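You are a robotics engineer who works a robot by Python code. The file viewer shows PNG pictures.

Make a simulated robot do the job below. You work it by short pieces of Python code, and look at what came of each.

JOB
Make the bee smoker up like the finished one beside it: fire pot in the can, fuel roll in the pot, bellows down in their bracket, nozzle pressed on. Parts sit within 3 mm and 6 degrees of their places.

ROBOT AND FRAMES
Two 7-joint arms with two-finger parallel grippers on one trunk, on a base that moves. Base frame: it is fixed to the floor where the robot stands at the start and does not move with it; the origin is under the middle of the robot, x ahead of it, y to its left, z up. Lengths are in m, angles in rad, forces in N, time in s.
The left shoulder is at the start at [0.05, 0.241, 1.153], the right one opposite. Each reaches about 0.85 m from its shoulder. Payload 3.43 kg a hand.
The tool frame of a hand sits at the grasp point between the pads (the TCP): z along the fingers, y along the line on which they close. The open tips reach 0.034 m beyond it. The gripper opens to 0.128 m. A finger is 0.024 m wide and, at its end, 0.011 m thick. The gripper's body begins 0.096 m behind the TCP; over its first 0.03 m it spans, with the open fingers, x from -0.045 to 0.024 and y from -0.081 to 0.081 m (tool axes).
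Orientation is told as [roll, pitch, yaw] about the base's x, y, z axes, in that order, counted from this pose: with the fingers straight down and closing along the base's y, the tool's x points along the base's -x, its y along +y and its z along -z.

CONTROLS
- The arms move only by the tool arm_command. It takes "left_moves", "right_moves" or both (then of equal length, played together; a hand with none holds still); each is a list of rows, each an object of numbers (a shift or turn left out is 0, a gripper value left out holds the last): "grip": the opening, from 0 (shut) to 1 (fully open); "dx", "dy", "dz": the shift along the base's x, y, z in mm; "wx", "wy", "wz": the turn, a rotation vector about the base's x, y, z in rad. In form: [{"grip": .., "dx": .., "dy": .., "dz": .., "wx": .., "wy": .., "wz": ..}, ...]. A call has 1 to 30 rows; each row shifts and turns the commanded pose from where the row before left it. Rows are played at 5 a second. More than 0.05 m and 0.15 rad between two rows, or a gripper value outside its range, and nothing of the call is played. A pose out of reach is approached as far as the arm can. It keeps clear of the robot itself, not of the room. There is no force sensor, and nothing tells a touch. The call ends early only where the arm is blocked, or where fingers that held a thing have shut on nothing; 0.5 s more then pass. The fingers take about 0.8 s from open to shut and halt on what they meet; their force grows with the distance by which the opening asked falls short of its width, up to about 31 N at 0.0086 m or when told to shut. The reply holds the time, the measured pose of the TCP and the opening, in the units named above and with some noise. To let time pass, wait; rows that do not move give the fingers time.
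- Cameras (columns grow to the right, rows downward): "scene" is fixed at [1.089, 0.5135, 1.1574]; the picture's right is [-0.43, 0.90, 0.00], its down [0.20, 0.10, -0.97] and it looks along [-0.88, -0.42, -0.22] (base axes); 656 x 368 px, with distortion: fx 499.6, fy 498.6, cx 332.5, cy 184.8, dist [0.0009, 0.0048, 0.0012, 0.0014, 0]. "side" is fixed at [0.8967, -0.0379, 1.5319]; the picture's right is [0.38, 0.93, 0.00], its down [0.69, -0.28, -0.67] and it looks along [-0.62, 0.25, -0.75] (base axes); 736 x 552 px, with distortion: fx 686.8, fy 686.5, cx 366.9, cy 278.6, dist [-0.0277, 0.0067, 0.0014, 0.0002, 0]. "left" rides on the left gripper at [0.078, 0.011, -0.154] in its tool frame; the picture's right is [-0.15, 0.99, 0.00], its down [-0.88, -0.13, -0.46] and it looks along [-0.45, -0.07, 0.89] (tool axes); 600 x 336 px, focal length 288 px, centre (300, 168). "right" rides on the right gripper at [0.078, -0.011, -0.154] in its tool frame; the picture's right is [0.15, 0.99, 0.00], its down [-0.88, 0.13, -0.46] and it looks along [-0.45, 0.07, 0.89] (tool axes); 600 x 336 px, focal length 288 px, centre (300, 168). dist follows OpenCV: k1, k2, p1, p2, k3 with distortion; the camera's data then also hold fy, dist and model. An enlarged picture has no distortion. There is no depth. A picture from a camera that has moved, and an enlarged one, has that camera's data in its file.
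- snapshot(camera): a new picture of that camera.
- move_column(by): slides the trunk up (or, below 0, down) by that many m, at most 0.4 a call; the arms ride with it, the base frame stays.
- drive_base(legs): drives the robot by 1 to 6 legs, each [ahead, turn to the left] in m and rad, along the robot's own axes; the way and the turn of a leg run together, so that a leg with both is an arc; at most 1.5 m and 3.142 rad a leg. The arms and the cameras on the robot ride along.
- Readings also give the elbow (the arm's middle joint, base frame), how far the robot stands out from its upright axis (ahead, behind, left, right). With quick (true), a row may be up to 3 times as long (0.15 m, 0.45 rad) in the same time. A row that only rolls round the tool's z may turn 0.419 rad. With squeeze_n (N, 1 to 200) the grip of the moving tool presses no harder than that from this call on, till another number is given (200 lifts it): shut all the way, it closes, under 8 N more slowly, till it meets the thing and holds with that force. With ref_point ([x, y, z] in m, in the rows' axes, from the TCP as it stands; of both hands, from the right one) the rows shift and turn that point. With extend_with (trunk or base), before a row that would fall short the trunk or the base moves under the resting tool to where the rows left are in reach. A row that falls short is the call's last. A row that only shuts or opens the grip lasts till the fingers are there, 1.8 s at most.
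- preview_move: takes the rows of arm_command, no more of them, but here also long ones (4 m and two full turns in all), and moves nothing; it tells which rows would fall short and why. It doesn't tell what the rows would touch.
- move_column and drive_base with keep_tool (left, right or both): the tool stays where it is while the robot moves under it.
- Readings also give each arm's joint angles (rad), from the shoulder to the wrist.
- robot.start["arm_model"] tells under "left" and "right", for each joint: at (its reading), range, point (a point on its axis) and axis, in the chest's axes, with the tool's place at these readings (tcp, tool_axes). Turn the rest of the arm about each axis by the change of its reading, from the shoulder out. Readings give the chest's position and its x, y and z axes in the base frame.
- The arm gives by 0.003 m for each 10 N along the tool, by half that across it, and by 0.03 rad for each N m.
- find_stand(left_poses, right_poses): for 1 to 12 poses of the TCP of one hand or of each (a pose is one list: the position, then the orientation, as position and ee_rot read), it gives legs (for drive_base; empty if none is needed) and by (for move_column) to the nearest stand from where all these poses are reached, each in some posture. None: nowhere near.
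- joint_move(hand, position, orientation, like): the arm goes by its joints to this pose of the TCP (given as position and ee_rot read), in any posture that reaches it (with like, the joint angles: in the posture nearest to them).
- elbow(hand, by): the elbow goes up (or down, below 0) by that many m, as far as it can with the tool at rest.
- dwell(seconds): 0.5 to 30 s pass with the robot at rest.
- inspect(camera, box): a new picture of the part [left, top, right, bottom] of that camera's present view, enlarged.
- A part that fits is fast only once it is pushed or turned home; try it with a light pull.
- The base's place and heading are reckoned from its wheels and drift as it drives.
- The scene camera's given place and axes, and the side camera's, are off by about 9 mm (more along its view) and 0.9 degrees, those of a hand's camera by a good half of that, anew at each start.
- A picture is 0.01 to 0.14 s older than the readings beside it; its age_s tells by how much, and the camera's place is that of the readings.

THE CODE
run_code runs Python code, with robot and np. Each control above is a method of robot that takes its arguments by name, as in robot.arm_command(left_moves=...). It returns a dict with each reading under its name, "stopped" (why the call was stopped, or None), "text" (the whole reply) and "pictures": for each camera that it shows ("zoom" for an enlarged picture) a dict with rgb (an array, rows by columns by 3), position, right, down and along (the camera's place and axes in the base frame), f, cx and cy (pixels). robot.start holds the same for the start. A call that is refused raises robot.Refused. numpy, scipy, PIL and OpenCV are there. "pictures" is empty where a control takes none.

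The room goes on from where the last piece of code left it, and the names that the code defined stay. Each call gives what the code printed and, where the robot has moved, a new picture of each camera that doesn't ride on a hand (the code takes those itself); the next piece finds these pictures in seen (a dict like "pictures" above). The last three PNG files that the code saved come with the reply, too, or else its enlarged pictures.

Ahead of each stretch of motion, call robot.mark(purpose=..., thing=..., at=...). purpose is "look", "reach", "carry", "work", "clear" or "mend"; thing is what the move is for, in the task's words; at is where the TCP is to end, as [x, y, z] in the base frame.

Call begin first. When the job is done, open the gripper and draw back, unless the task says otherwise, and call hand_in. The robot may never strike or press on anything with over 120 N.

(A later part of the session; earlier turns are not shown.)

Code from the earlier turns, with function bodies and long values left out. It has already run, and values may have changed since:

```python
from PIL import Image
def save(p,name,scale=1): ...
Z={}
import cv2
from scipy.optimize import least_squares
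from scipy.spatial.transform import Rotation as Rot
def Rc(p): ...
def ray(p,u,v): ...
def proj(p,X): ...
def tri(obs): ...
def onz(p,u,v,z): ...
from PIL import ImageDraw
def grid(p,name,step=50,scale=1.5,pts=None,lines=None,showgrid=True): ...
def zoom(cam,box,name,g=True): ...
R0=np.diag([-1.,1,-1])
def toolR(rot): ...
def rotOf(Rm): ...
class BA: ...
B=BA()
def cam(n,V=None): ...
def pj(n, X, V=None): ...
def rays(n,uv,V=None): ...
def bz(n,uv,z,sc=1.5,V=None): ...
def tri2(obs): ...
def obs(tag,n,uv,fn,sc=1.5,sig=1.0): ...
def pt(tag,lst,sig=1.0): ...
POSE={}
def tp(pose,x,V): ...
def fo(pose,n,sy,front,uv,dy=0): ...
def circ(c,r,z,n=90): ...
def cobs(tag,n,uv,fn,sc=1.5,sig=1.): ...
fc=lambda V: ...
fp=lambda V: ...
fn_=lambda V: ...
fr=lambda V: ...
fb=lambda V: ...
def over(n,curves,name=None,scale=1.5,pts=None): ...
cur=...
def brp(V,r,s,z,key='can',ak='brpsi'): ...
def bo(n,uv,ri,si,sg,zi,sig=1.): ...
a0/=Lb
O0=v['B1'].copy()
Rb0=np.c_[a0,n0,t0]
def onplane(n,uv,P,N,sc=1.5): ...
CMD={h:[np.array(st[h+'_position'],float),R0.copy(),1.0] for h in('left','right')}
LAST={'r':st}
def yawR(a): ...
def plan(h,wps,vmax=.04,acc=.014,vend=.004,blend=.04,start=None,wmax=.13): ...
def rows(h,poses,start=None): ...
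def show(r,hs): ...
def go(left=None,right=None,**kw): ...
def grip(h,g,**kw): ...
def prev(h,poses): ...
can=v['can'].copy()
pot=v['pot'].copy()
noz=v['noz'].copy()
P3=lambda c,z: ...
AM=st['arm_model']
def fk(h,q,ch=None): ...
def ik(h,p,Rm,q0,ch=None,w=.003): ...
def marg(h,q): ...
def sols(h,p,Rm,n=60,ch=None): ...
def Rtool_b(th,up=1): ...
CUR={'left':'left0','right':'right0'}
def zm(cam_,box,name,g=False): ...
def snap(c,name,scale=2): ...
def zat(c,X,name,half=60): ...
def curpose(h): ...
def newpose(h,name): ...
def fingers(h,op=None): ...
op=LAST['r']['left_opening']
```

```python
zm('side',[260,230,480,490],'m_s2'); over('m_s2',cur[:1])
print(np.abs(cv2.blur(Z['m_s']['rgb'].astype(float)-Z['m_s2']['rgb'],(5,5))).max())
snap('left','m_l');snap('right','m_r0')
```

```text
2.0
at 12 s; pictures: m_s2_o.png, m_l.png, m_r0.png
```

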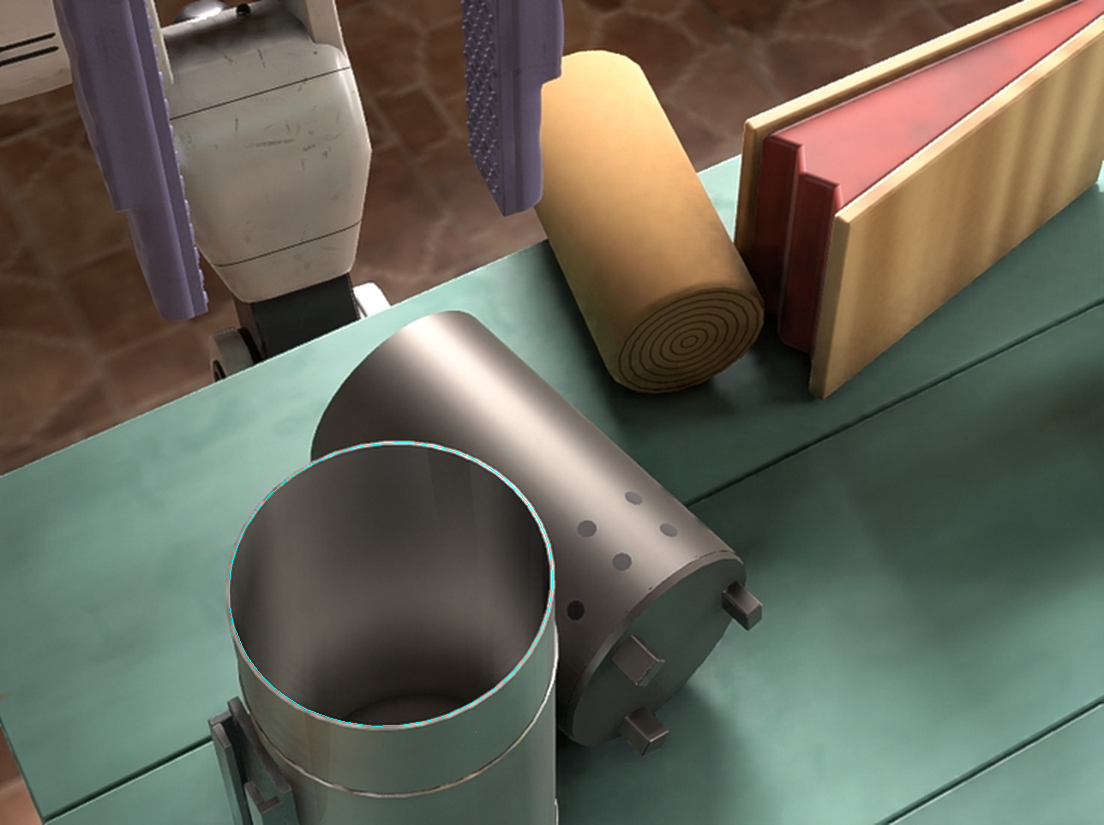

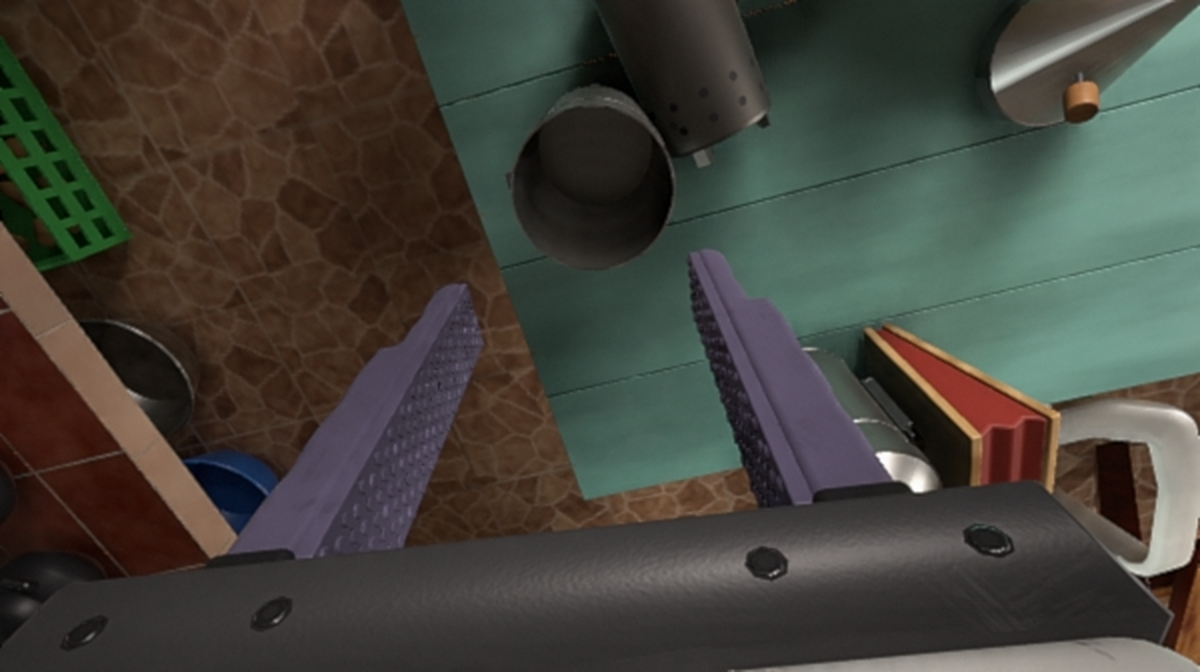

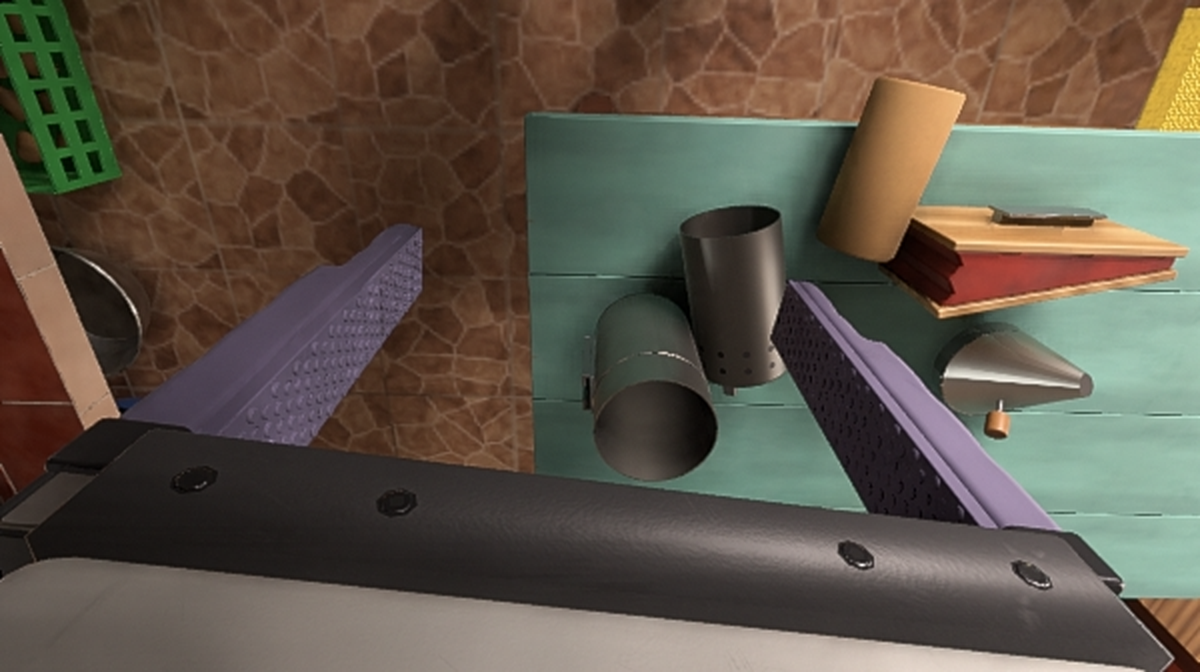

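```python
def circ3(c,ax,r,n=60):
    ax=np.array(ax,float);ax/=np.linalg.norm(ax);u=np.cross(ax,[0,0,1.] if abs(ax[2])<.9 else [1.,0,0]);u/=np.linalg.norm(u);w=np.cross(ax,u)
    a=np.linspace(0,2*np.pi,n);return np.array(c)+r*(np.outer(np.cos(a),u)+np.outer(np.sin(a),w))
def sil_res(n,uv,c,ax,r,sc=1.5):
    o,d=rays(n,(np.array(uv,float)+.5)/sc);m=np.cross(d,ax);m/=np.linalg.norm(m,axis=1)[:,None];return np.abs(m@(c-o))-r
def cir_res(n,uv,c,ax,r,sc=1.5):
    t=(np.array(uv,float)+.5)/sc;u=pj(n,circ3(c,ax,r,361));o,_,f,_,_=cam(n);out=[]
    for p in t:
        i=np.argmin(np.linalg.norm(u[:-1]-p,axis=1));w=u[i+1]-u[i];w/=np.linalg.norm(w);e=p-u[i];out.append(e[0]*w[1]-e[1]*w[0])
    return np.array(out)*np.linalg.norm(c-o)/f
zt=.7796
def fpot(x):
    d=np.array([np.cos(x[3]),np.sin(x[3]),0]);m=x[:3];r=x[5]
    return np.r_[cir_res('m_r',[(331,219),(430,185),(481,200),(380,234)],m,d,r),cir_res('m_s',[(311,455),(350,370),(445,311)],m,d,r),cir_res('m_c',[(375,74),(300,101),(480,130),(507,200)],m,d,r),
      cir_res('m_s',[(722,550),(640,598),(575,690)],m+d*x[4],d,r),cir_res('m_c',[(265,263),(118,385),(433,430),(385,320)],m+d*x[4],d,r),sil_res('m_l',[(598,5),(738,5),(768,90)],m,d,r,2),sil_res('m_s',[(600,428)],m,d,r)]*1000
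s=least_squares(fpot,[.44,.11,.824,.26,.142,.0443]);print(s.x.round(4),s.fun.round(1));xp=s.x
ce,e=tri2([('m_s',(688,341),1.5),('m_c',(696,307),1.5)]);print(ce,e)
def frol(x):
    d=np.array([np.cos(x[3]),np.sin(x[3]),0]);c=x[:3];r=x[4]
    return np.r_[(c-ce),sil_res('m_r',[(617,10),(537,222),(750,35),(665,245)],c,d,r),sil_res('m_s',[(645,75),(755,285),(550,240),(605,365)],c,d,r),sil_res('m_c',[(630,208),(810,73)],c,d,r)]*1000
s=least_squares(frol,np.r_[ce,-.2,.035]);print(s.x.round(4),s.fun.round(1));xr=s.x
dp=np.array([np.cos(xp[3]),np.sin(xp[3]),0]);mp=xp[:3];dr=np.array([np.cos(xr[3]),np.sin(xr[3]),0]);mr=xr[:3]-.1393*dr;print(mp,mr)
cc=[circ3(mp,dp,xp[5]),circ3(mp+dp*xp[4],dp,xp[5]),circ3(mr+.004*dr,dr,xr[4]),circ3(xr[:3]-.004*dr,dr,xr[4]),np.array([B.v[k] for k in['B1','B2','B4','B3','B1']])]
over('m_s',cc);over('m_r',cc)
im=Image.new('RGB',(1000,1000),'white');d=ImageDraw.Draw(im)
W2=lambda p:((.5-p[1])*1600,(.8-p[0])*1600)
def poly(P,c): d.line([W2(p) for p in list(P)+[P[0]]],fill=c)
def rect(m,dd,a,b,s0,s1):
    n=np.array([-dd[1],dd[0],0]);return [m+dd*a+n*s0,m+dd*b+n*s0,m+dd*b+n*s1,m+dd*a+n*s1]
poly(circ(can,.05,0),'black');poly(circ(noz,.0525,0),'black');poly(cc[-1],'red');poly(rect(mp,dp,0,.145,-.0444,.0444),'gray');poly(rect(mr,dr,0,.139,-.035,.035),'orange')
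poly([B.v['tc'],B.v['tc']+a0*.7],'green')
for sg in(-1,1): poly(rect(mp,dp,-.08,.038,sg*.049,sg*.065),'purple');poly(rect(mr,dr,-.08,.028,sg*.042,sg*.058),'blue')
im.save('top.png')
```

```text
[0.4168 0.0977 0.8235 0.3385 0.1449 0.0439] [-0.2 -0.4 -0.5  0.3  0.2 -0.8 -0.1 -0.6  1.7 -0.   0.  -0.5 -0.6  0.8 -0.3 -0.5 -1.   0.7  0.7 -0.6 -1.2  1.2]
[0.4274 0.2182 0.814 ] [0.1, 0.1]
[ 0.4274  0.219   0.8152 -0.0476  0.0351] [ 0.   0.8  1.2 -0.6 -0.6 -1.1  3.5 -0.4 -1.5 -0.4  0.8  0.8 -0.4]
[0.4168189  0.09769531 0.82350767] [0.28829775 0.22566655 0.81522313]
at 12 s; pictures: m_s_o.png, m_r_o.png, top.png
```

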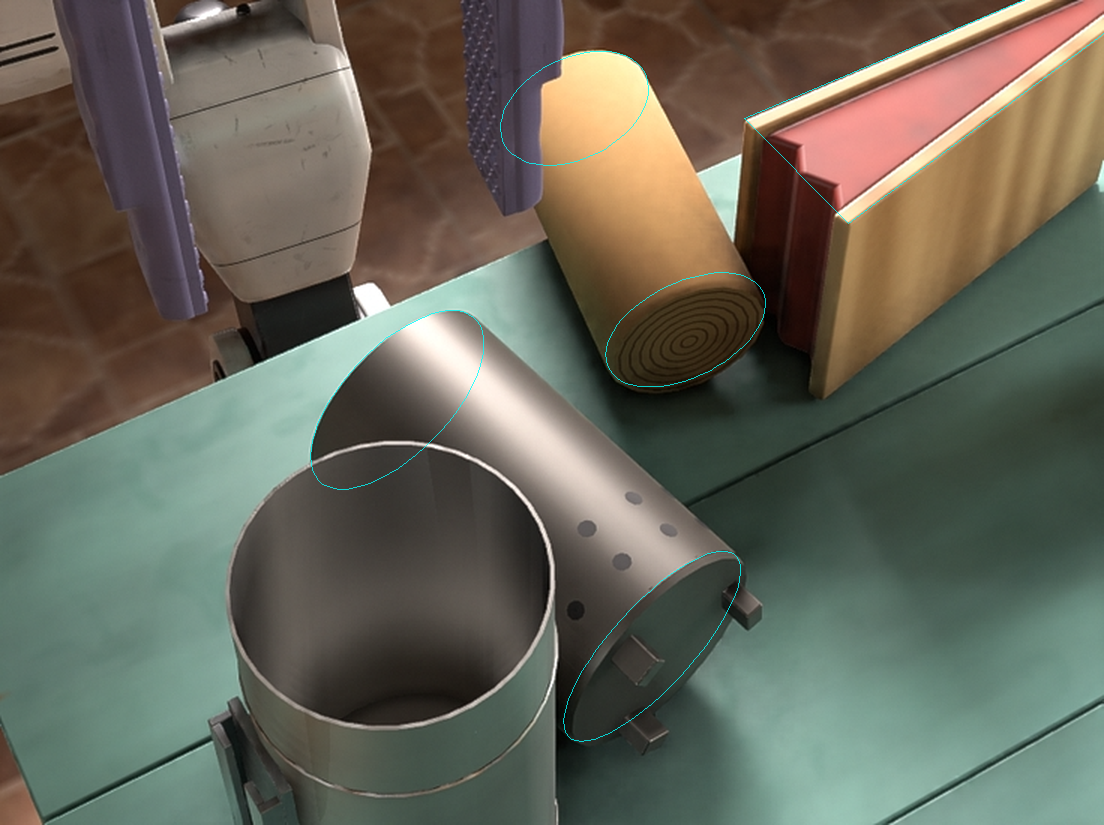

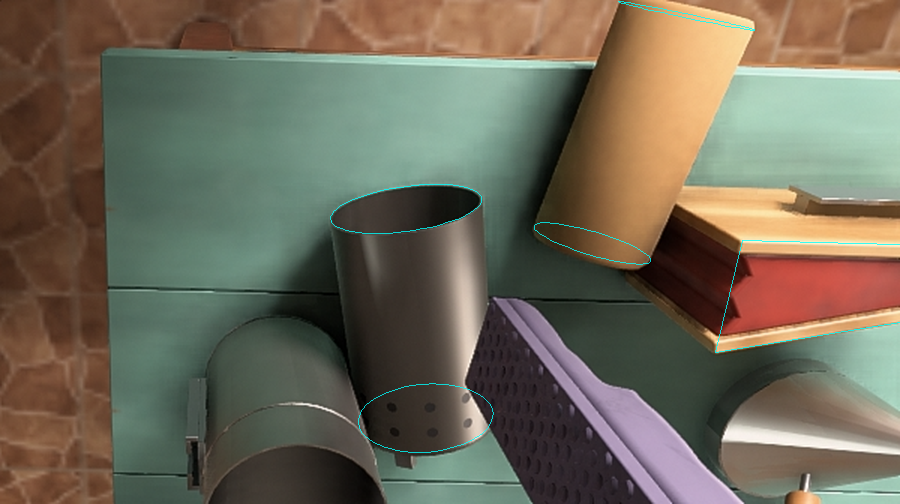

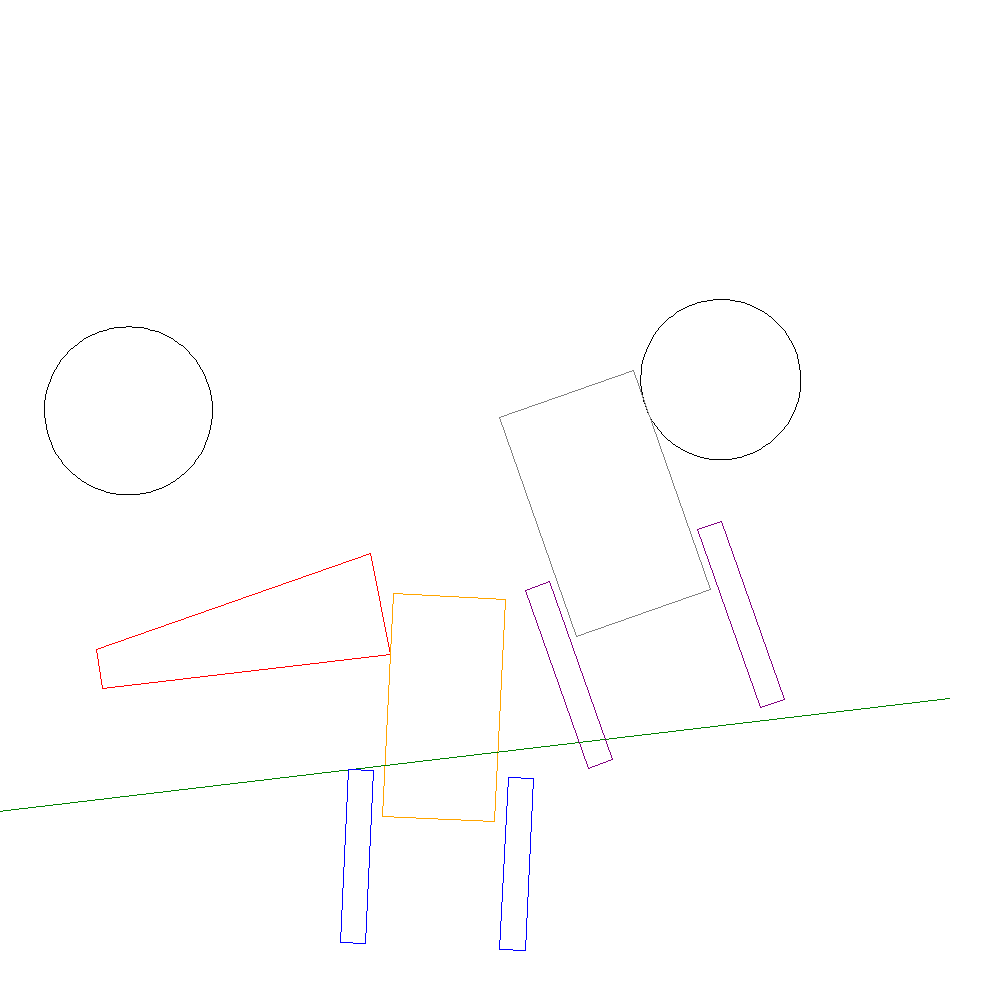

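```python
def Rpy(yaw,pitch): return Rot.from_euler('z',yaw).as_matrix()@Rot.from_euler('y',pitch).as_matrix()@R0
rad=np.radians
yp=xp[3]; mp[2]=zt+.0443
Rp0=Rpy(yp,rad(-60));print(Rp0.round(3))
# pot mouth centre in the tool frame: axis meets the tip edge at x=-0.005, 36 mm deep
ax_t=Rp0.T@dp; mouth_t=np.array([-.005,0,.034])-.036*ax_t; print(ax_t,mouth_t)
Gp=mp-Rp0@mouth_t;print(Gp)
def held(m,Rm,t=None): return np.array(m)-Rm@(mouth_t if t is None else t)
Rp1=Rpy(rad(-100),rad(30))
wr=[[Gp-.05*Rp0[:,2]+[0,0,.03],Rp0,.79],[Gp,Rp0,.79],[Gp+[0,.01,.08],Rp0,.79],[held([.44,.11,1.03],Rpy(yp,rad(-20))),Rpy(yp,rad(-20)),.79],[held([.47,.07,1.135],Rpy(rad(-40),rad(20))),Rpy(rad(-40),rad(20)),.79],[held(P3(can,1.13),Rp1),Rp1,.79],[held(P3(can,.99),Rp1),Rp1,.79]]
def track(h,poses,q=None,verbose=True,ch=None):
    q=np.array(LAST['r'][h+'_joint angles']) if q is None else q
    rg=np.array(AM[h]['range']);mid=rg.mean(1)
    for i,(p,Rm,g) in enumerate(poses):
        push=np.clip(.35-marg(h,q),0,1)*np.sign(mid-q)*.5
        q,e=ik(h,p,Rm,q+push,ch)
        if verbose and (i%3==0 or i==len(poses)-1): print(i,p.round(3),q.round(2),'e',round(e*1000,1),'elb',fk(h,q,ch)[2][3].round(2),'wr',fk(h,q,ch)[2][5].round(2))
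    return q
track('right',plan('right',[tuple(w) for w in wr]))
print(robot.preview_move(right_moves=rows('right',wr),left_moves=rows('left',[[np.array([.36,.34,1.03]),R0,.7]]*len(wr)))['text'])
Rr0=Rpy(xr[3],0);Rr1=Rpy(rad(100),rad(90))
wl=[[np.array([.36,.34,1.03]),R0,.7],[mr+.015*dr+[0,0,.09],Rr0,.7],[mr+.015*dr+[0,0,.01],Rr0,.7],[mr+.015*dr+[0,0,.13],Rr0,.7],[np.array([.42,.17,1.08]),Rpy(rad(50),rad(45)),.7],[P3(can,1.09),Rr1,.7],[P3(can,.965),Rr1,.7]]
prev('left',wl)
track('left',plan('left',[tuple(w) for w in wl]))
```

```text
[[-0.472 -0.332  0.817]
 [-0.166  0.943  0.288]
 [-0.866  0.    -0.5  ]]
[-0.5        0.         0.8660254] [ 0.013      -0.          0.00282309]
[0.42064386 0.0990421  0.83656987]
0 [ 0.372 -0.019  1.157] [ 1.95  0.23 -1.24  1.6  -1.19  1.95 -1.65] e 0.0 elb [ 0.33 -0.29  1.27] wr [ 0.37 -0.02  1.39]
3 [0.375 0.013 1.075] [ 1.94  0.26 -1.42  1.97 -1.49  1.63 -1.51] e 0.0 elb [ 0.33 -0.3   1.27] wr [ 0.3 -0.   1.3]
6 [0.377 0.05  0.979] [ 1.82  0.12 -1.72  2.22 -2.13  1.53 -1.19] e 0.0 elb [ 0.35 -0.26  1.23] wr [0.23 0.01 1.16]
9 [0.391 0.088 0.878] [ 1.62 -0.14 -2.17  2.1  -2.78  1.59 -0.91] e 0.0 elb [ 0.36 -0.18  1.16] wr [0.2  0.02 1.  ]
12 [0.424 0.109 0.93 ] [ 1.79 -0.1  -2.01  2.03 -2.53  1.41 -1.06] e 0.0 elb [ 0.35 -0.19  1.21] wr [0.24 0.05 1.07]
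15 [0.441 0.112 0.998] [ 1.89  0.01 -1.7   1.78 -1.87  1.31 -1.63] e 0.0 elb [ 0.35 -0.23  1.25] wr [0.32 0.07 1.2 ]
18 [0.455 0.106 1.051] [ 1.89 -0.04 -1.54  1.39 -1.48  1.52 -1.88] e 0.0 elb [ 0.34 -0.21  1.25] wr [0.4  0.08 1.28]
21 [0.464 0.09  1.082] [ 1.9  -0.06 -1.48  1.14 -1.31  1.67 -1.76] e 0.0 elb [ 0.34 -0.2   1.25] wr [0.45 0.07 1.32]
24 [0.474 0.073 1.112] [ 1.91 -0.09 -1.46  0.88 -1.15  1.79 -1.61] e 0.0 elb [ 0.34 -0.19  1.26] wr [0.51 0.04 1.34]
27 [0.489 0.059 1.132] [ 1.92 -0.06 -1.47  0.73 -1.01  1.82 -1.39] e 0.0 elb [ 0.34 -0.2   1.26] wr [ 0.55 -0.    1.35]
30 [0.518 0.05  1.13 ] [ 1.91  0.07 -1.51  0.87 -0.99  1.62 -1.05] e 0.0 elb [ 0.34 -0.24  1.26] wr [ 0.55 -0.04  1.34]
33 [0.548 0.041 1.127] [ 1.91  0.19 -1.55  1.01 -1.02  1.42 -0.69] e 0.0 elb [ 0.34 -0.28  1.26] wr [ 0.54 -0.07  1.33]
36 [0.561 0.037 1.039] [ 1.8   0.28 -1.64  1.21 -1.12  1.17 -0.5 ] e 0.0 elb [ 0.35 -0.31  1.22] wr [ 0.54 -0.08  1.24]
39 [0.561 0.037 0.986] [ 1.72  0.29 -1.68  1.25 -1.17  1.08 -0.51] e 0.0 elb [ 0.35 -0.31  1.19] wr [ 0.54 -0.08  1.19]
every row is in reach
every row is in reach
0 [0.557 0.056 1.145] [ 2.1   0.01 -1.87  0.71  2.13 -1.79  0.68] e 0.0 elb [0.32 0.23 1.3 ] wr [0.56 0.06 1.38]
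3 [0.503 0.134 1.113] [ 2.19  0.4  -1.92  1.33  2.13 -1.64  0.84] e 0.0 elb [0.29 0.35 1.32] wr [0.5  0.13 1.35]
6 [0.439 0.226 1.076] [ 2.26  0.78 -1.98  1.76  2.06 -1.59  0.88] e 0.0 elb [0.23 0.45 1.3 ] wr [0.44 0.23 1.31]
9 [0.375 0.317 1.038] [ 2.33  1.17 -2.05  2.03  1.92 -1.66  0.81] e 0.0 elb [0.16 0.52 1.24] wr [0.37 0.32 1.27]
12 [0.326 0.271 0.955] [ 2.21  1.18 -2.13  2.32  1.77 -1.45  1.03] e 0.0 elb [0.16 0.52 1.22] wr [0.33 0.27 1.19]
15 [0.303 0.225 0.855] [ 1.93  0.99 -2.23  2.39  1.44 -1.19  1.31] e 0.0 elb [0.23 0.49 1.21] wr [0.3  0.22 1.09]
18 [0.311 0.221 0.952] [ 2.14  1.03 -2.06  2.34  1.84 -1.38  1.22] e 0.0 elb [0.2  0.5  1.24] wr [0.32 0.23 1.19]
21 [0.349 0.204 0.997] [ 2.11  0.93 -2.    1.99  2.18 -1.47  1.23] e 0.0 elb [0.22 0.48 1.25] wr [0.41 0.24 1.22]
24 [0.386 0.186 1.041] [ 2.06  0.84 -1.98  1.67  2.45 -1.58  1.32] e 0.0 elb [0.25 0.46 1.25] wr [0.48 0.27 1.24]
27 [0.426 0.165 1.079] [ 1.99  0.78 -1.94  1.41  2.68 -1.62  1.47] e 0.0 elb [0.27 0.45 1.24] wr [0.53 0.3  1.24]
30 [0.473 0.125 1.084] [ 1.8   0.82 -1.79  1.36  2.81 -1.39  1.55] e 0.0 elb [0.27 0.45 1.2 ] wr [0.54 0.32 1.2 ]
33 [0.521 0.085 1.087] [ 1.53  0.84 -1.55  1.41  2.86 -1.08  1.61] e 0.0 elb [0.27 0.46 1.14] wr [0.53 0.31 1.14]
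36 [0.563 0.05  1.058] [ 1.15  0.77 -1.23  1.45  2.84 -0.77  1.57] e 0.0 elb [0.27 0.44 1.06] wr [0.52 0.28 1.06]
39 [0.563 0.05  0.969] [ 0.9   0.66 -1.06  1.31  2.7  -0.87  1.47] e 0.0 elb [0.26 0.42 1.  ] wr [0.52 0.28 0.97]
40 [0.563 0.05  0.965] [ 0.88  0.65 -1.03  1.3   2.67 -0.88  1.48] e 0.0 elb [0.25 0.42 1.  ] wr [0.52 0.28 0.96]
at 12 s; pictures: scene, side
```

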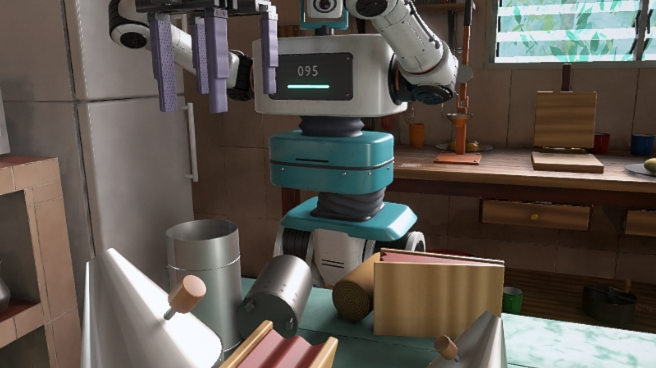

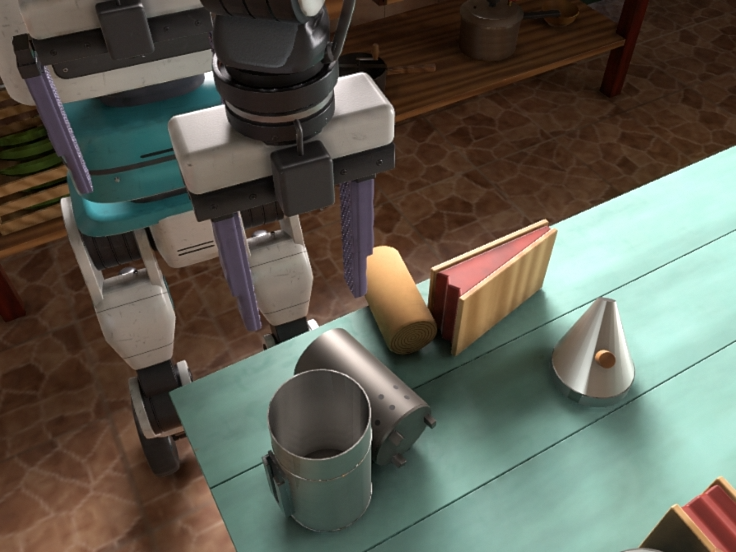

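```python
robot.mark(purpose='mend',thing='fire pot',at=[float(x) for x in Gp])
pl=plan('left',[(np.array([.35,.35,1.03]),R0,.68)])
pr=plan('right',[(Gp-.035*Rp0[:,2]+[0,0,.05],Rp0,.79,.035),(Gp,Rp0,.79)],acc=.01)
go(left=pl,right=[CMD['right']]*2+pr)
newpose('left','left4');newpose('right','right4')
def cyl(m,d,r,L): return [circ3(m,d,r),circ3(m+d*L,d,r)]
zm('right',[150,40,450,230],'r4');over('r4',fingers('right')+cc[:2])
zat('side',mp,'s4',110);over('s4',fingers('right')+cc[:4])
zat('left',mp,'l4',110);over('l4',fingers('right')+cc[:4])
```

```text
left [0.3493, 0.35, 1.0293] [-0.002, 0.0, 0.001] open 0.0869 err [-0.7  0.  -0.7] [-0.002 -0.     0.001] q [2.29, 1.333, -1.969, 2.103, 1.864, -1.749, 0.764] elbow [0.1245, 0.537, 1.2079]
right [0.4215, 0.0981, 0.8358] [0.005, -1.046, 0.337] open 0.1009 err [ 0.9 -0.9 -0.8] [0.002  0.002  0.0028] q [1.578, -0.183, -2.274, 1.929, -2.838, 1.464, -0.866] elbow [0.3528, -0.1697, 1.1405]
t 15.5 stopped None chest [0.0003, -0.0006, 1.1537] [0.0026, 0.0002, 0.0]
left4 [0.3503 0.346  1.028 ] [-0.0008 -0.0013  0.0005] vs cmd [ 0.3 -4.  -2. ] [-0.0008 -0.0013  0.0005]
right4 [0.4222 0.0993 0.8366] [ 0.0063 -1.0458  0.3351] vs cmd [1.5 0.2 0. ] [0.0025 0.0023 0.002 ]
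at 15 s; pictures: scene, side, r4_o.png, s4_o.png, l4_o.png
```

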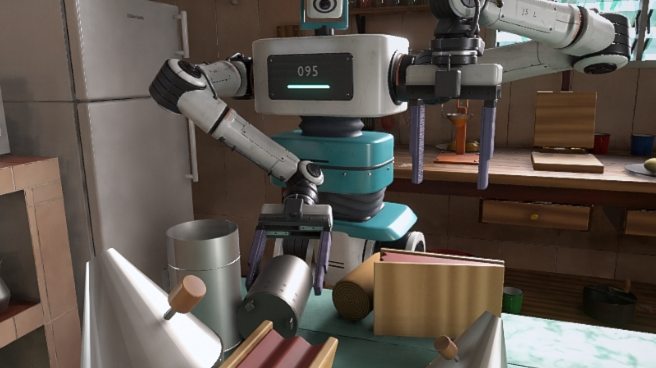

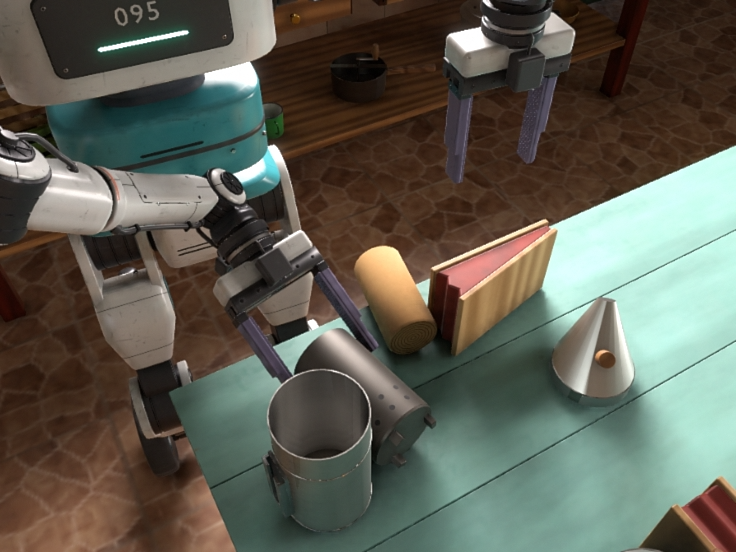

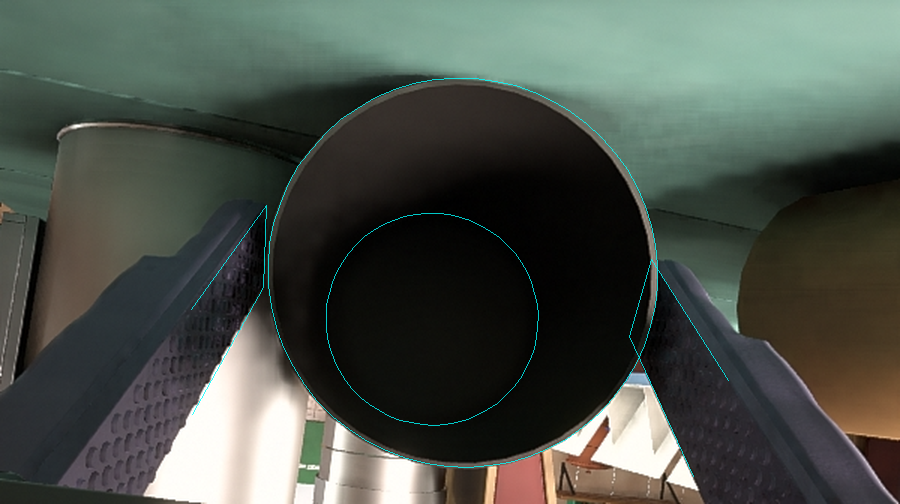

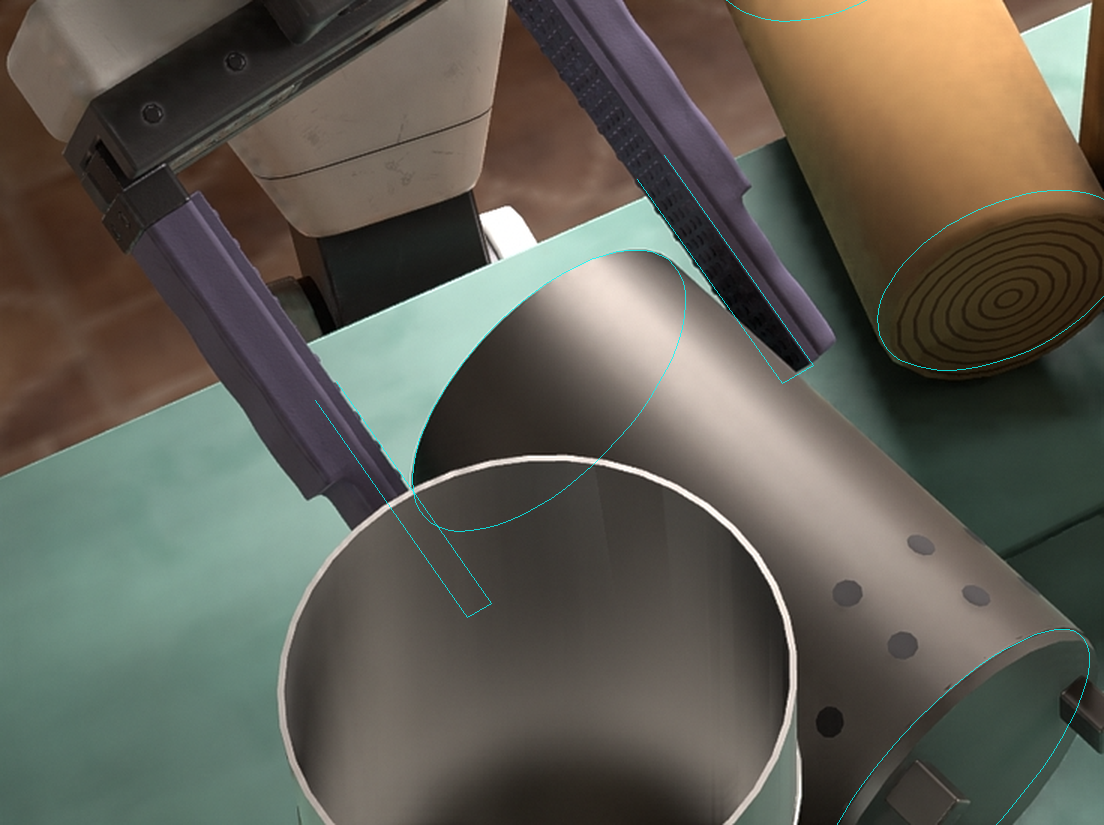

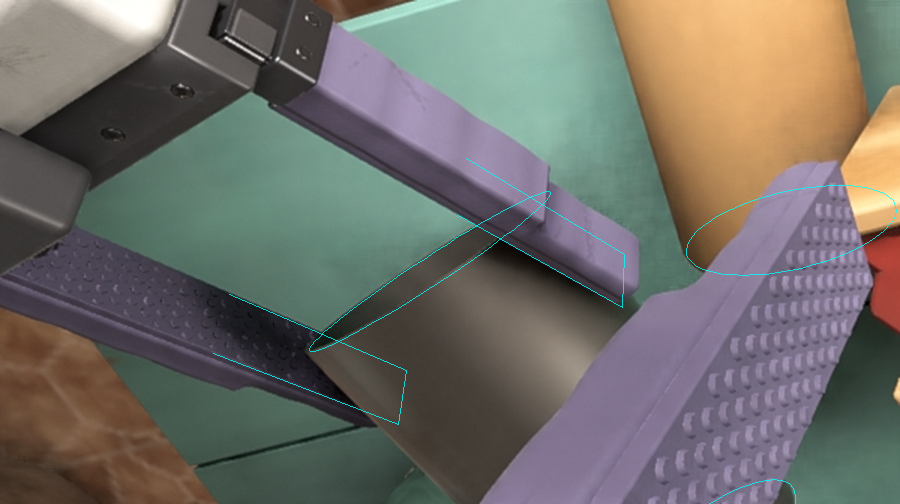

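```python
grip('right',0.)
zm('right',[150,40,450,230],'r5a');
side_p=np.array([-dp[1],dp[0],0])
go(right=plan('right',[(Gp+[0,0,.02]+.004*side_p,Rp0,None)],acc=.006))
newpose('right','right5')
def potc(t=None,ax=None):
    P,Q=POSE[CUR['right']];return cyl(P+Q@(mouth_t if t is None else t),Q@(ax_t if ax is None else ax),.0443,.145)
zm('right',[150,40,450,230],'r5');over('r5',potc())
zat('side',mp+.07*dp,'s5',130);over('s5',potc())
zat('scene',mp+.07*dp+[0,0,.02],'c5',100);over('c5',potc())
```

```text
right [0.4218, 0.0979, 0.8359] [0.005, -1.046, 0.337] open 0.0886 err [ 1.2 -1.1 -0.7] [0.002  0.002  0.0028] q [1.578, -0.182, -2.274, 1.929, -2.84, 1.464, -0.867] elbow [0.3528, -0.1697, 1.1405]
t 16.6 stopped None chest [0.0003, -0.0006, 1.1537] [0.0026, 0.0002, 0.0]
right [0.4192, 0.1016, 0.8566] [0.006, -1.046, 0.337] open 0.0883 err [-0.1 -1.2  0. ] [0.0024 0.0021 0.0036] q [1.618, -0.176, -2.232, 1.963, -2.801, 1.475, -0.887] elbow [0.3515, -0.1741, 1.1532]
t 17.8 stopped None chest [0.0004, -0.0006, 1.1537] [0.0026, 0.0002, 0.0]
right5 [0.42   0.1022 0.8553] [ 0.0066 -1.0456  0.3349] vs cmd [ 0.7 -0.7 -1.2] [0.0026 0.0026 0.0021]
at 18 s; pictures: scene, side, r5_o.png, s5_o.png, c5_o.png
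```

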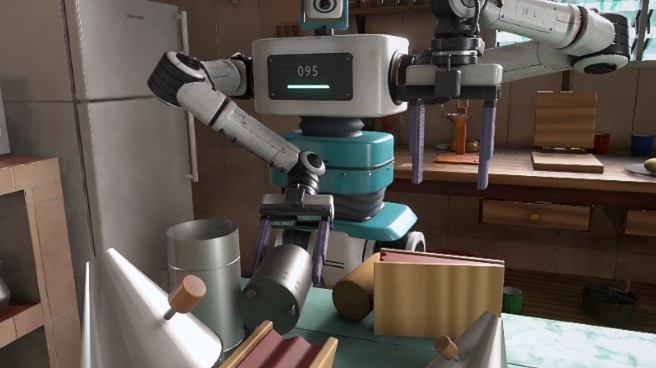

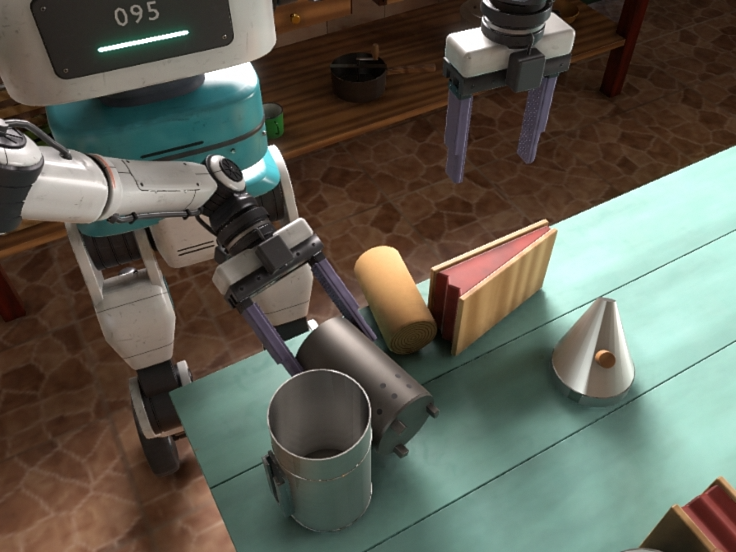

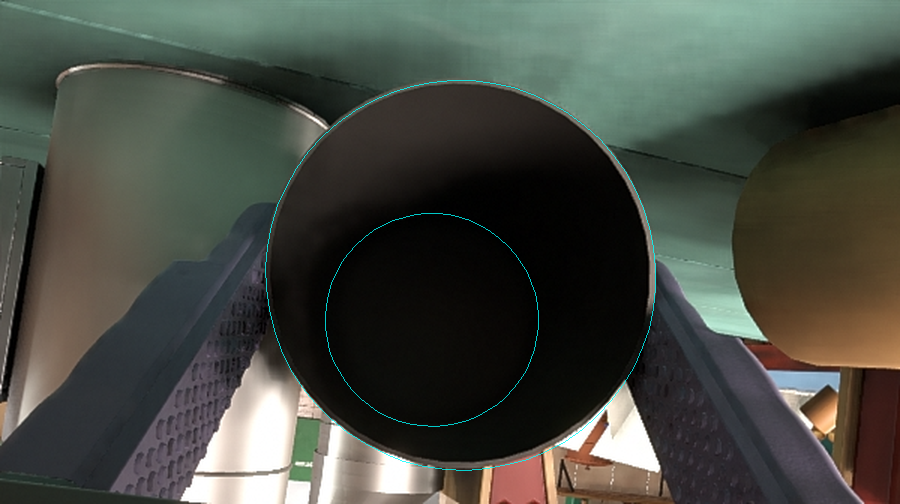

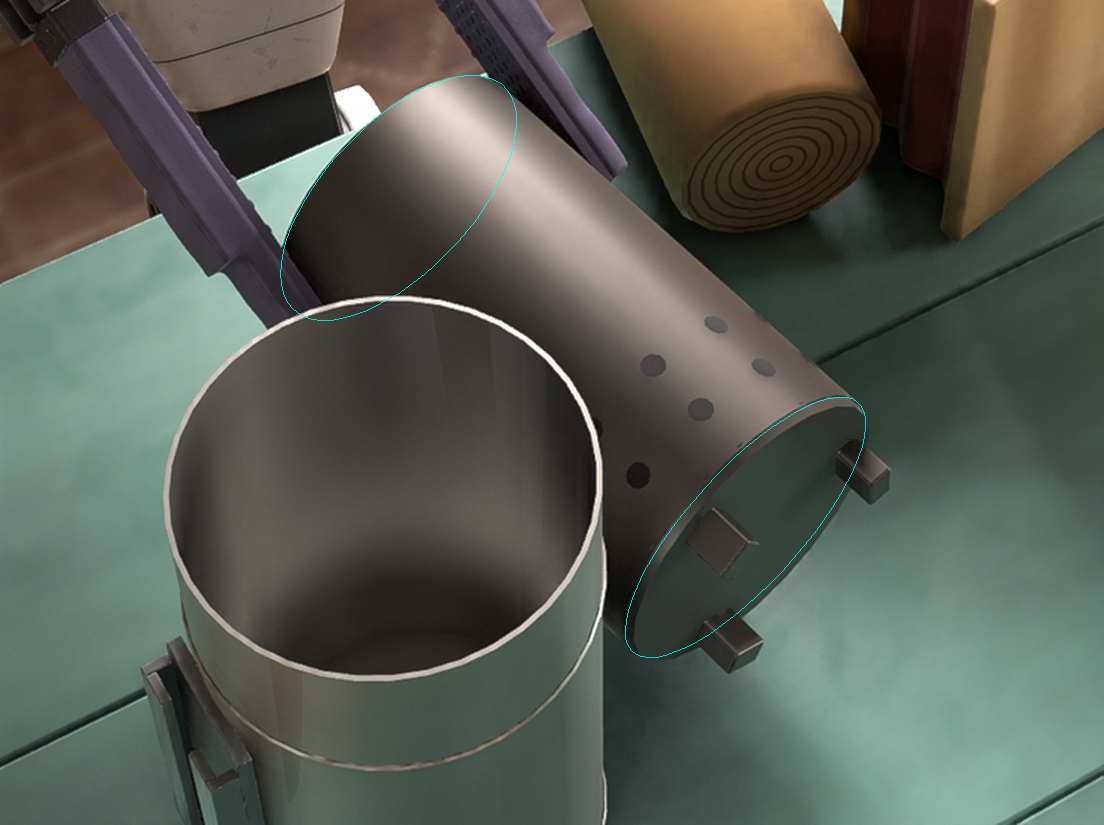

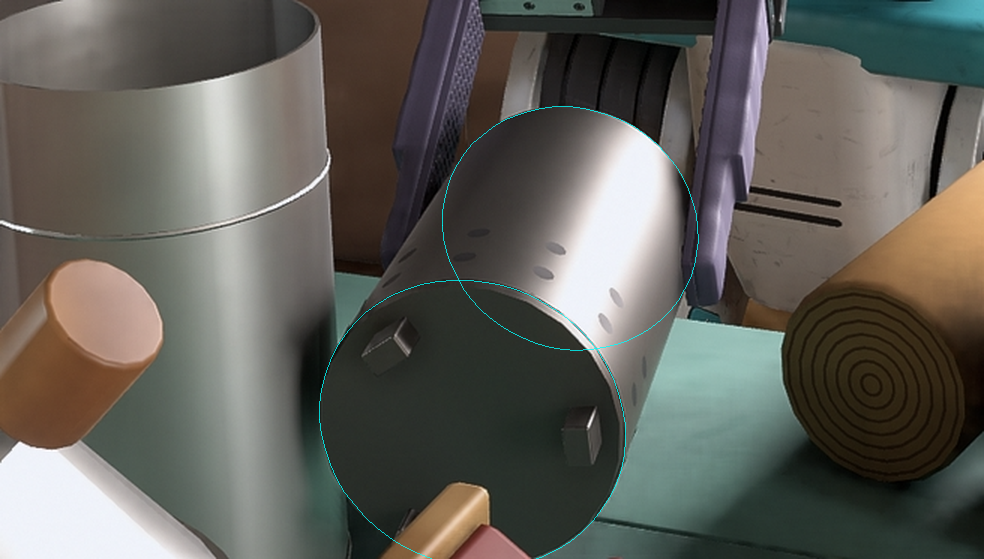

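```python
def boxpts(lo,hi,n=5): return np.array(np.meshgrid(*[np.linspace(a,b,n) for a,b in zip(lo,hi)])).reshape(3,-1).T
def handpts(op):
    o=op/2
    return np.vstack([boxpts([-.012,o,0.],[.012,o+.012,.034],3),boxpts([-.012,-o-.012,0],[.012,-o,.034],3),boxpts([-.012,o,-.096],[.012,o+.017,.004],4),boxpts([-.012,-o-.017,-.096],[.012,-o,.004],4),boxpts([-.026,-.075,-.15],[.026,.075,-.096]),boxpts([-.046,-.018,-.135],[0,.018,-.096],3),boxpts([-.04,-.04,-.28],[.04,.04,-.15]),boxpts([.055,-.035,-.185],[.105,.035,-.14],3)])
def dcyl(X,c,r,z0,z1):
    a=np.linalg.norm(X[:,:2]-c[:2],axis=1)-r;b=np.maximum(z0-X[:,2],X[:,2]-z1);return np.where((a>0)&(b>0),np.hypot(a,b),np.maximum(a,b)).min()
def dbox(X,O,Rb,lo,hi):
    q=(X-O)@Rb;d=np.maximum(np.array(lo)-q,q-np.array(hi));return (np.linalg.norm(np.maximum(d,0),axis=1)+np.minimum(d.max(1),0)).min()
OBS={'table':lambda X:dbox(X,B.v['tc'],Rb0,[0,-.62,-.05],[1.5,0,.001]),'can':lambda X:dcyl(X,can,.0505,zt,.9487),'bel':lambda X:dbox(X,O0,Rb0,[0,-.065,-.058],[.183,.013,.058]),
 'roll':lambda X:dbox(X,mr,Rot.from_euler('z',xr[3]).as_matrix(),[0,-.035,-.035],[.14,.035,.035]),'noz':lambda X:dcyl(X,noz,.058,zt,.885),'fin':lambda X:dbox(X,np.zeros(3),np.eye(3),[.77,.17,zt],[.92,.38,1.05])}
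def clear(h,poses,load=None,op=.1):
    o='left' if h=='right' else 'right'; OH=handpts(CMD[o][2]*.128)@CMD[o][1].T+CMD[o][0]
    from scipy.spatial import cKDTree
    T=cKDTree(OH);ob=dict(OBS,other=lambda X:T.query(X)[0].min())
    for nm,pts in [('hand',handpts(op))]+([('load',load)] if load is not None else []):
        for k,f in ob.items():
            d=np.array([f(pts@Q.T+p) for p,Q,g in poses])*1000
            if d.min()<60: print(nm,k,d.round(0).astype(int).tolist())
potpts=np.vstack([circ3(mouth_t+ax_t*s,ax_t,.0443,24) for s in np.linspace(0,.1615,10)])
W=lambda m,y,p,b=.06:(held(m,Rpy(rad(y),rad(p))),Rpy(rad(y),rad(p)),None,b)
pp=plan('right',[W([.41,.108,.94],22,-52),W([.42,.10,1.11],-10,0),W([.49,.07,1.14],-70,27),W(P3(can,1.13),-100,30)],vmax=.033,acc=.008,wmax=.14)
print(len(pp));clear('right',pp,potpts,.088);track('right',pp)
print(robot.preview_move(right_moves=rows('right',pp))['text'])
```

```text
26
hand table [55, 67, 88, 116, 145, 170, 189, 208, 229, 251, 272, 289, 298, 301, 303, 305, 308, 312, 315, 317, 317, 316, 313, 312, 311, 311]
hand can [42, 43, 44, 45, 47, 52, 62, 75, 92, 110, 128, 141, 150, 152, 150, 149, 148, 149, 150, 150, 149, 147, 145, 143, 142, 142]
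hand roll [18, 19, 25, 49, 79, 106, 126, 147, 167, 188, 208, 224, 236, 244, 251, 259, 267, 275, 282, 284, 285, 284, 284, 284, 285, 285]
load table [24, 34, 51, 72, 90, 101, 107, 115, 125, 137, 150, 161, 169, 172, 175, 178, 181, 186, 190, 193, 194, 193, 191, 190, 189, 189]
load can [4, 6, 9, 12, 10, 3, -7, -15, -17, -8, 6, 20, 29, 32, 29, 28, 26, 27, 27, 27, 26, 24, 22, 21, 20, 20]
load roll [29, 30, 34, 46, 66, 83, 96, 106, 113, 117, 122, 128, 134, 138, 142, 145, 147, 151, 154, 158, 163, 170, 178, 184, 188, 189]
0 [0.419 0.103 0.862] [ 1.64 -0.18 -2.22  1.97 -2.77  1.47 -0.89] e 0.0 elb [ 0.35 -0.17  1.16] wr [0.23 0.04 0.98]
3 [0.417 0.108 0.926] [ 1.82 -0.1  -2.03  2.05 -2.51  1.37 -1.04] e 0.0 elb [ 0.35 -0.19  1.22] wr [0.24 0.04 1.07]
6 [0.421 0.106 1.006] [ 1.92  0.   -1.7   1.86 -1.88  1.37 -1.39] e 0.0 elb [ 0.34 -0.22  1.26] wr [0.29 0.07 1.2 ]
9 [0.428 0.101 1.069] [ 1.94 -0.05 -1.51  1.45 -1.45  1.6  -1.6 ] e 0.0 elb [ 0.34 -0.21  1.27] wr [0.37 0.09 1.3 ]
12 [0.441 0.092 1.115] [ 1.95 -0.12 -1.45  1.03 -1.22  1.79 -1.6 ] e 0.0 elb [ 0.33 -0.18  1.27] wr [0.45 0.08 1.35]
15 [0.463 0.078 1.125] [ 1.94 -0.04 -1.46  0.96 -1.09  1.74 -1.35] e 0.0 elb [ 0.34 -0.21  1.27] wr [0.5  0.03 1.35]
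18 [0.486 0.063 1.133] [ 1.91  0.07 -1.46  0.97 -1.01  1.64 -1.05] e 0.0 elb [ 0.34 -0.24  1.26] wr [ 0.52 -0.02  1.35]
21 [0.527 0.048 1.131] [ 1.9   0.18 -1.49  1.04 -1.02  1.48 -0.73] e 0.0 elb [ 0.34 -0.28  1.25] wr [ 0.54 -0.06  1.34]
24 [0.559 0.038 1.126] [ 1.9   0.22 -1.54  1.07 -1.07  1.36 -0.53] e 0.0 elb [ 0.34 -0.29  1.25] wr [ 0.54 -0.08  1.33]
25 [0.561 0.037 1.126] [ 1.9   0.22 -1.54  1.07 -1.08  1.36 -0.51] e 0.0 elb [ 0.34 -0.29  1.25] wr [ 0.54 -0.08  1.33]
every row is in reach
at 18 s; pictures: scene, side
```

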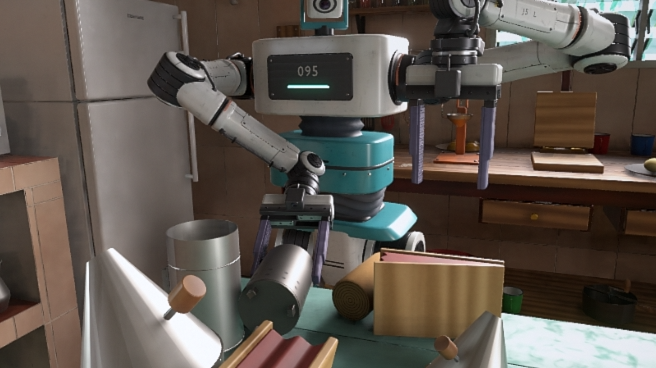

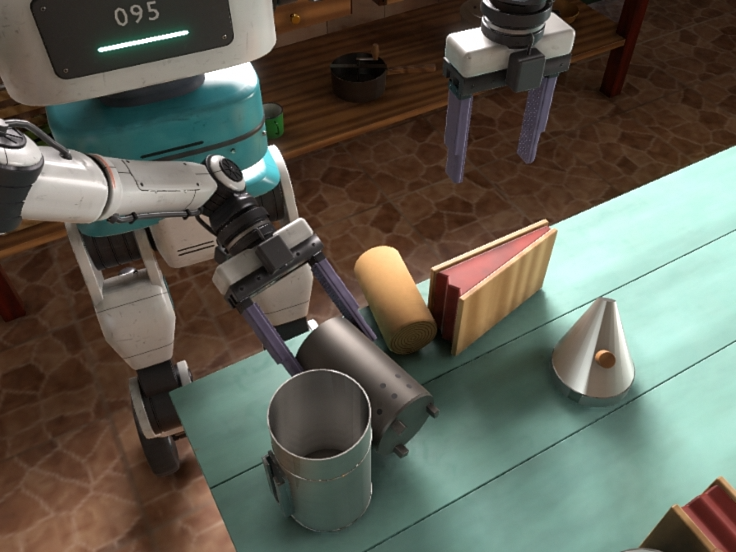

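```python
pp=plan('right',[W([.40,.112,.95],24,-59),W([.40,.105,1.075],14,-36),W([.46,.075,1.142],-50,16),W(P3(can,1.128),-100,30)],vmax=.033,acc=.008,wmax=.14)
print(len(pp));clear('right',pp,potpts,.088)
txt=robot.preview_move(right_moves=rows('right',pp))['text'];print(txt)
d=np.array([OBS['can'](potpts@Q.T+p) for p,Q,g in pp])
if 'every row' in txt and d[4:].min()>.017:
    robot.mark(purpose='carry',thing='fire pot',at=[float(x) for x in held(P3(can,.99),Rp1)])
    go(right=pp)
    newpose('right','right6')
    zm('right',[150,40,450,230],'r6');over('r6',potc()+cur[:1])
    zat('side',P3(can,1.03),'s6',150);over('s6',potc()+cur[:1])
    zat('scene',P3(can,1.04),'c6',150);over('c6',potc()+cur[:1])
```

```text
27
hand table [55, 68, 89, 118, 150, 181, 212, 242, 263, 274, 278, 282, 287, 293, 300, 307, 313, 318, 321, 320, 317, 314, 312, 310, 309, 309, 309]
hand can [43, 44, 47, 51, 55, 65, 84, 106, 124, 133, 136, 139, 143, 147, 152, 155, 155, 155, 155, 153, 151, 148, 145, 142, 141, 140, 140]
hand roll [18, 19, 25, 50, 81, 112, 144, 175, 198, 212, 220, 228, 235, 243, 251, 259, 267, 274, 281, 287, 285, 284, 283, 283, 283, 283, 283]
load table [25, 38, 59, 86, 113, 136, 154, 171, 181, 183, 180, 178, 177, 177, 178, 181, 185, 189, 192, 192, 190, 189, 188, 187, 187, 187, 187]
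load can [5, 8, 13, 19, 22, 23, 23, 22, 22, 20, 16, 13, 15, 22, 31, 31, 32, 32, 31, 28, 24, 21, 19, 18, 18, 18, 18]
load roll [29, 29, 32, 44, 66, 92, 117, 139, 153, 158, 159, 159, 159, 160, 160, 161, 162, 163, 165, 167, 170, 172, 177, 181, 184, 187, 188]
every row is in reach
at 18 s; pictures: scene, side
```

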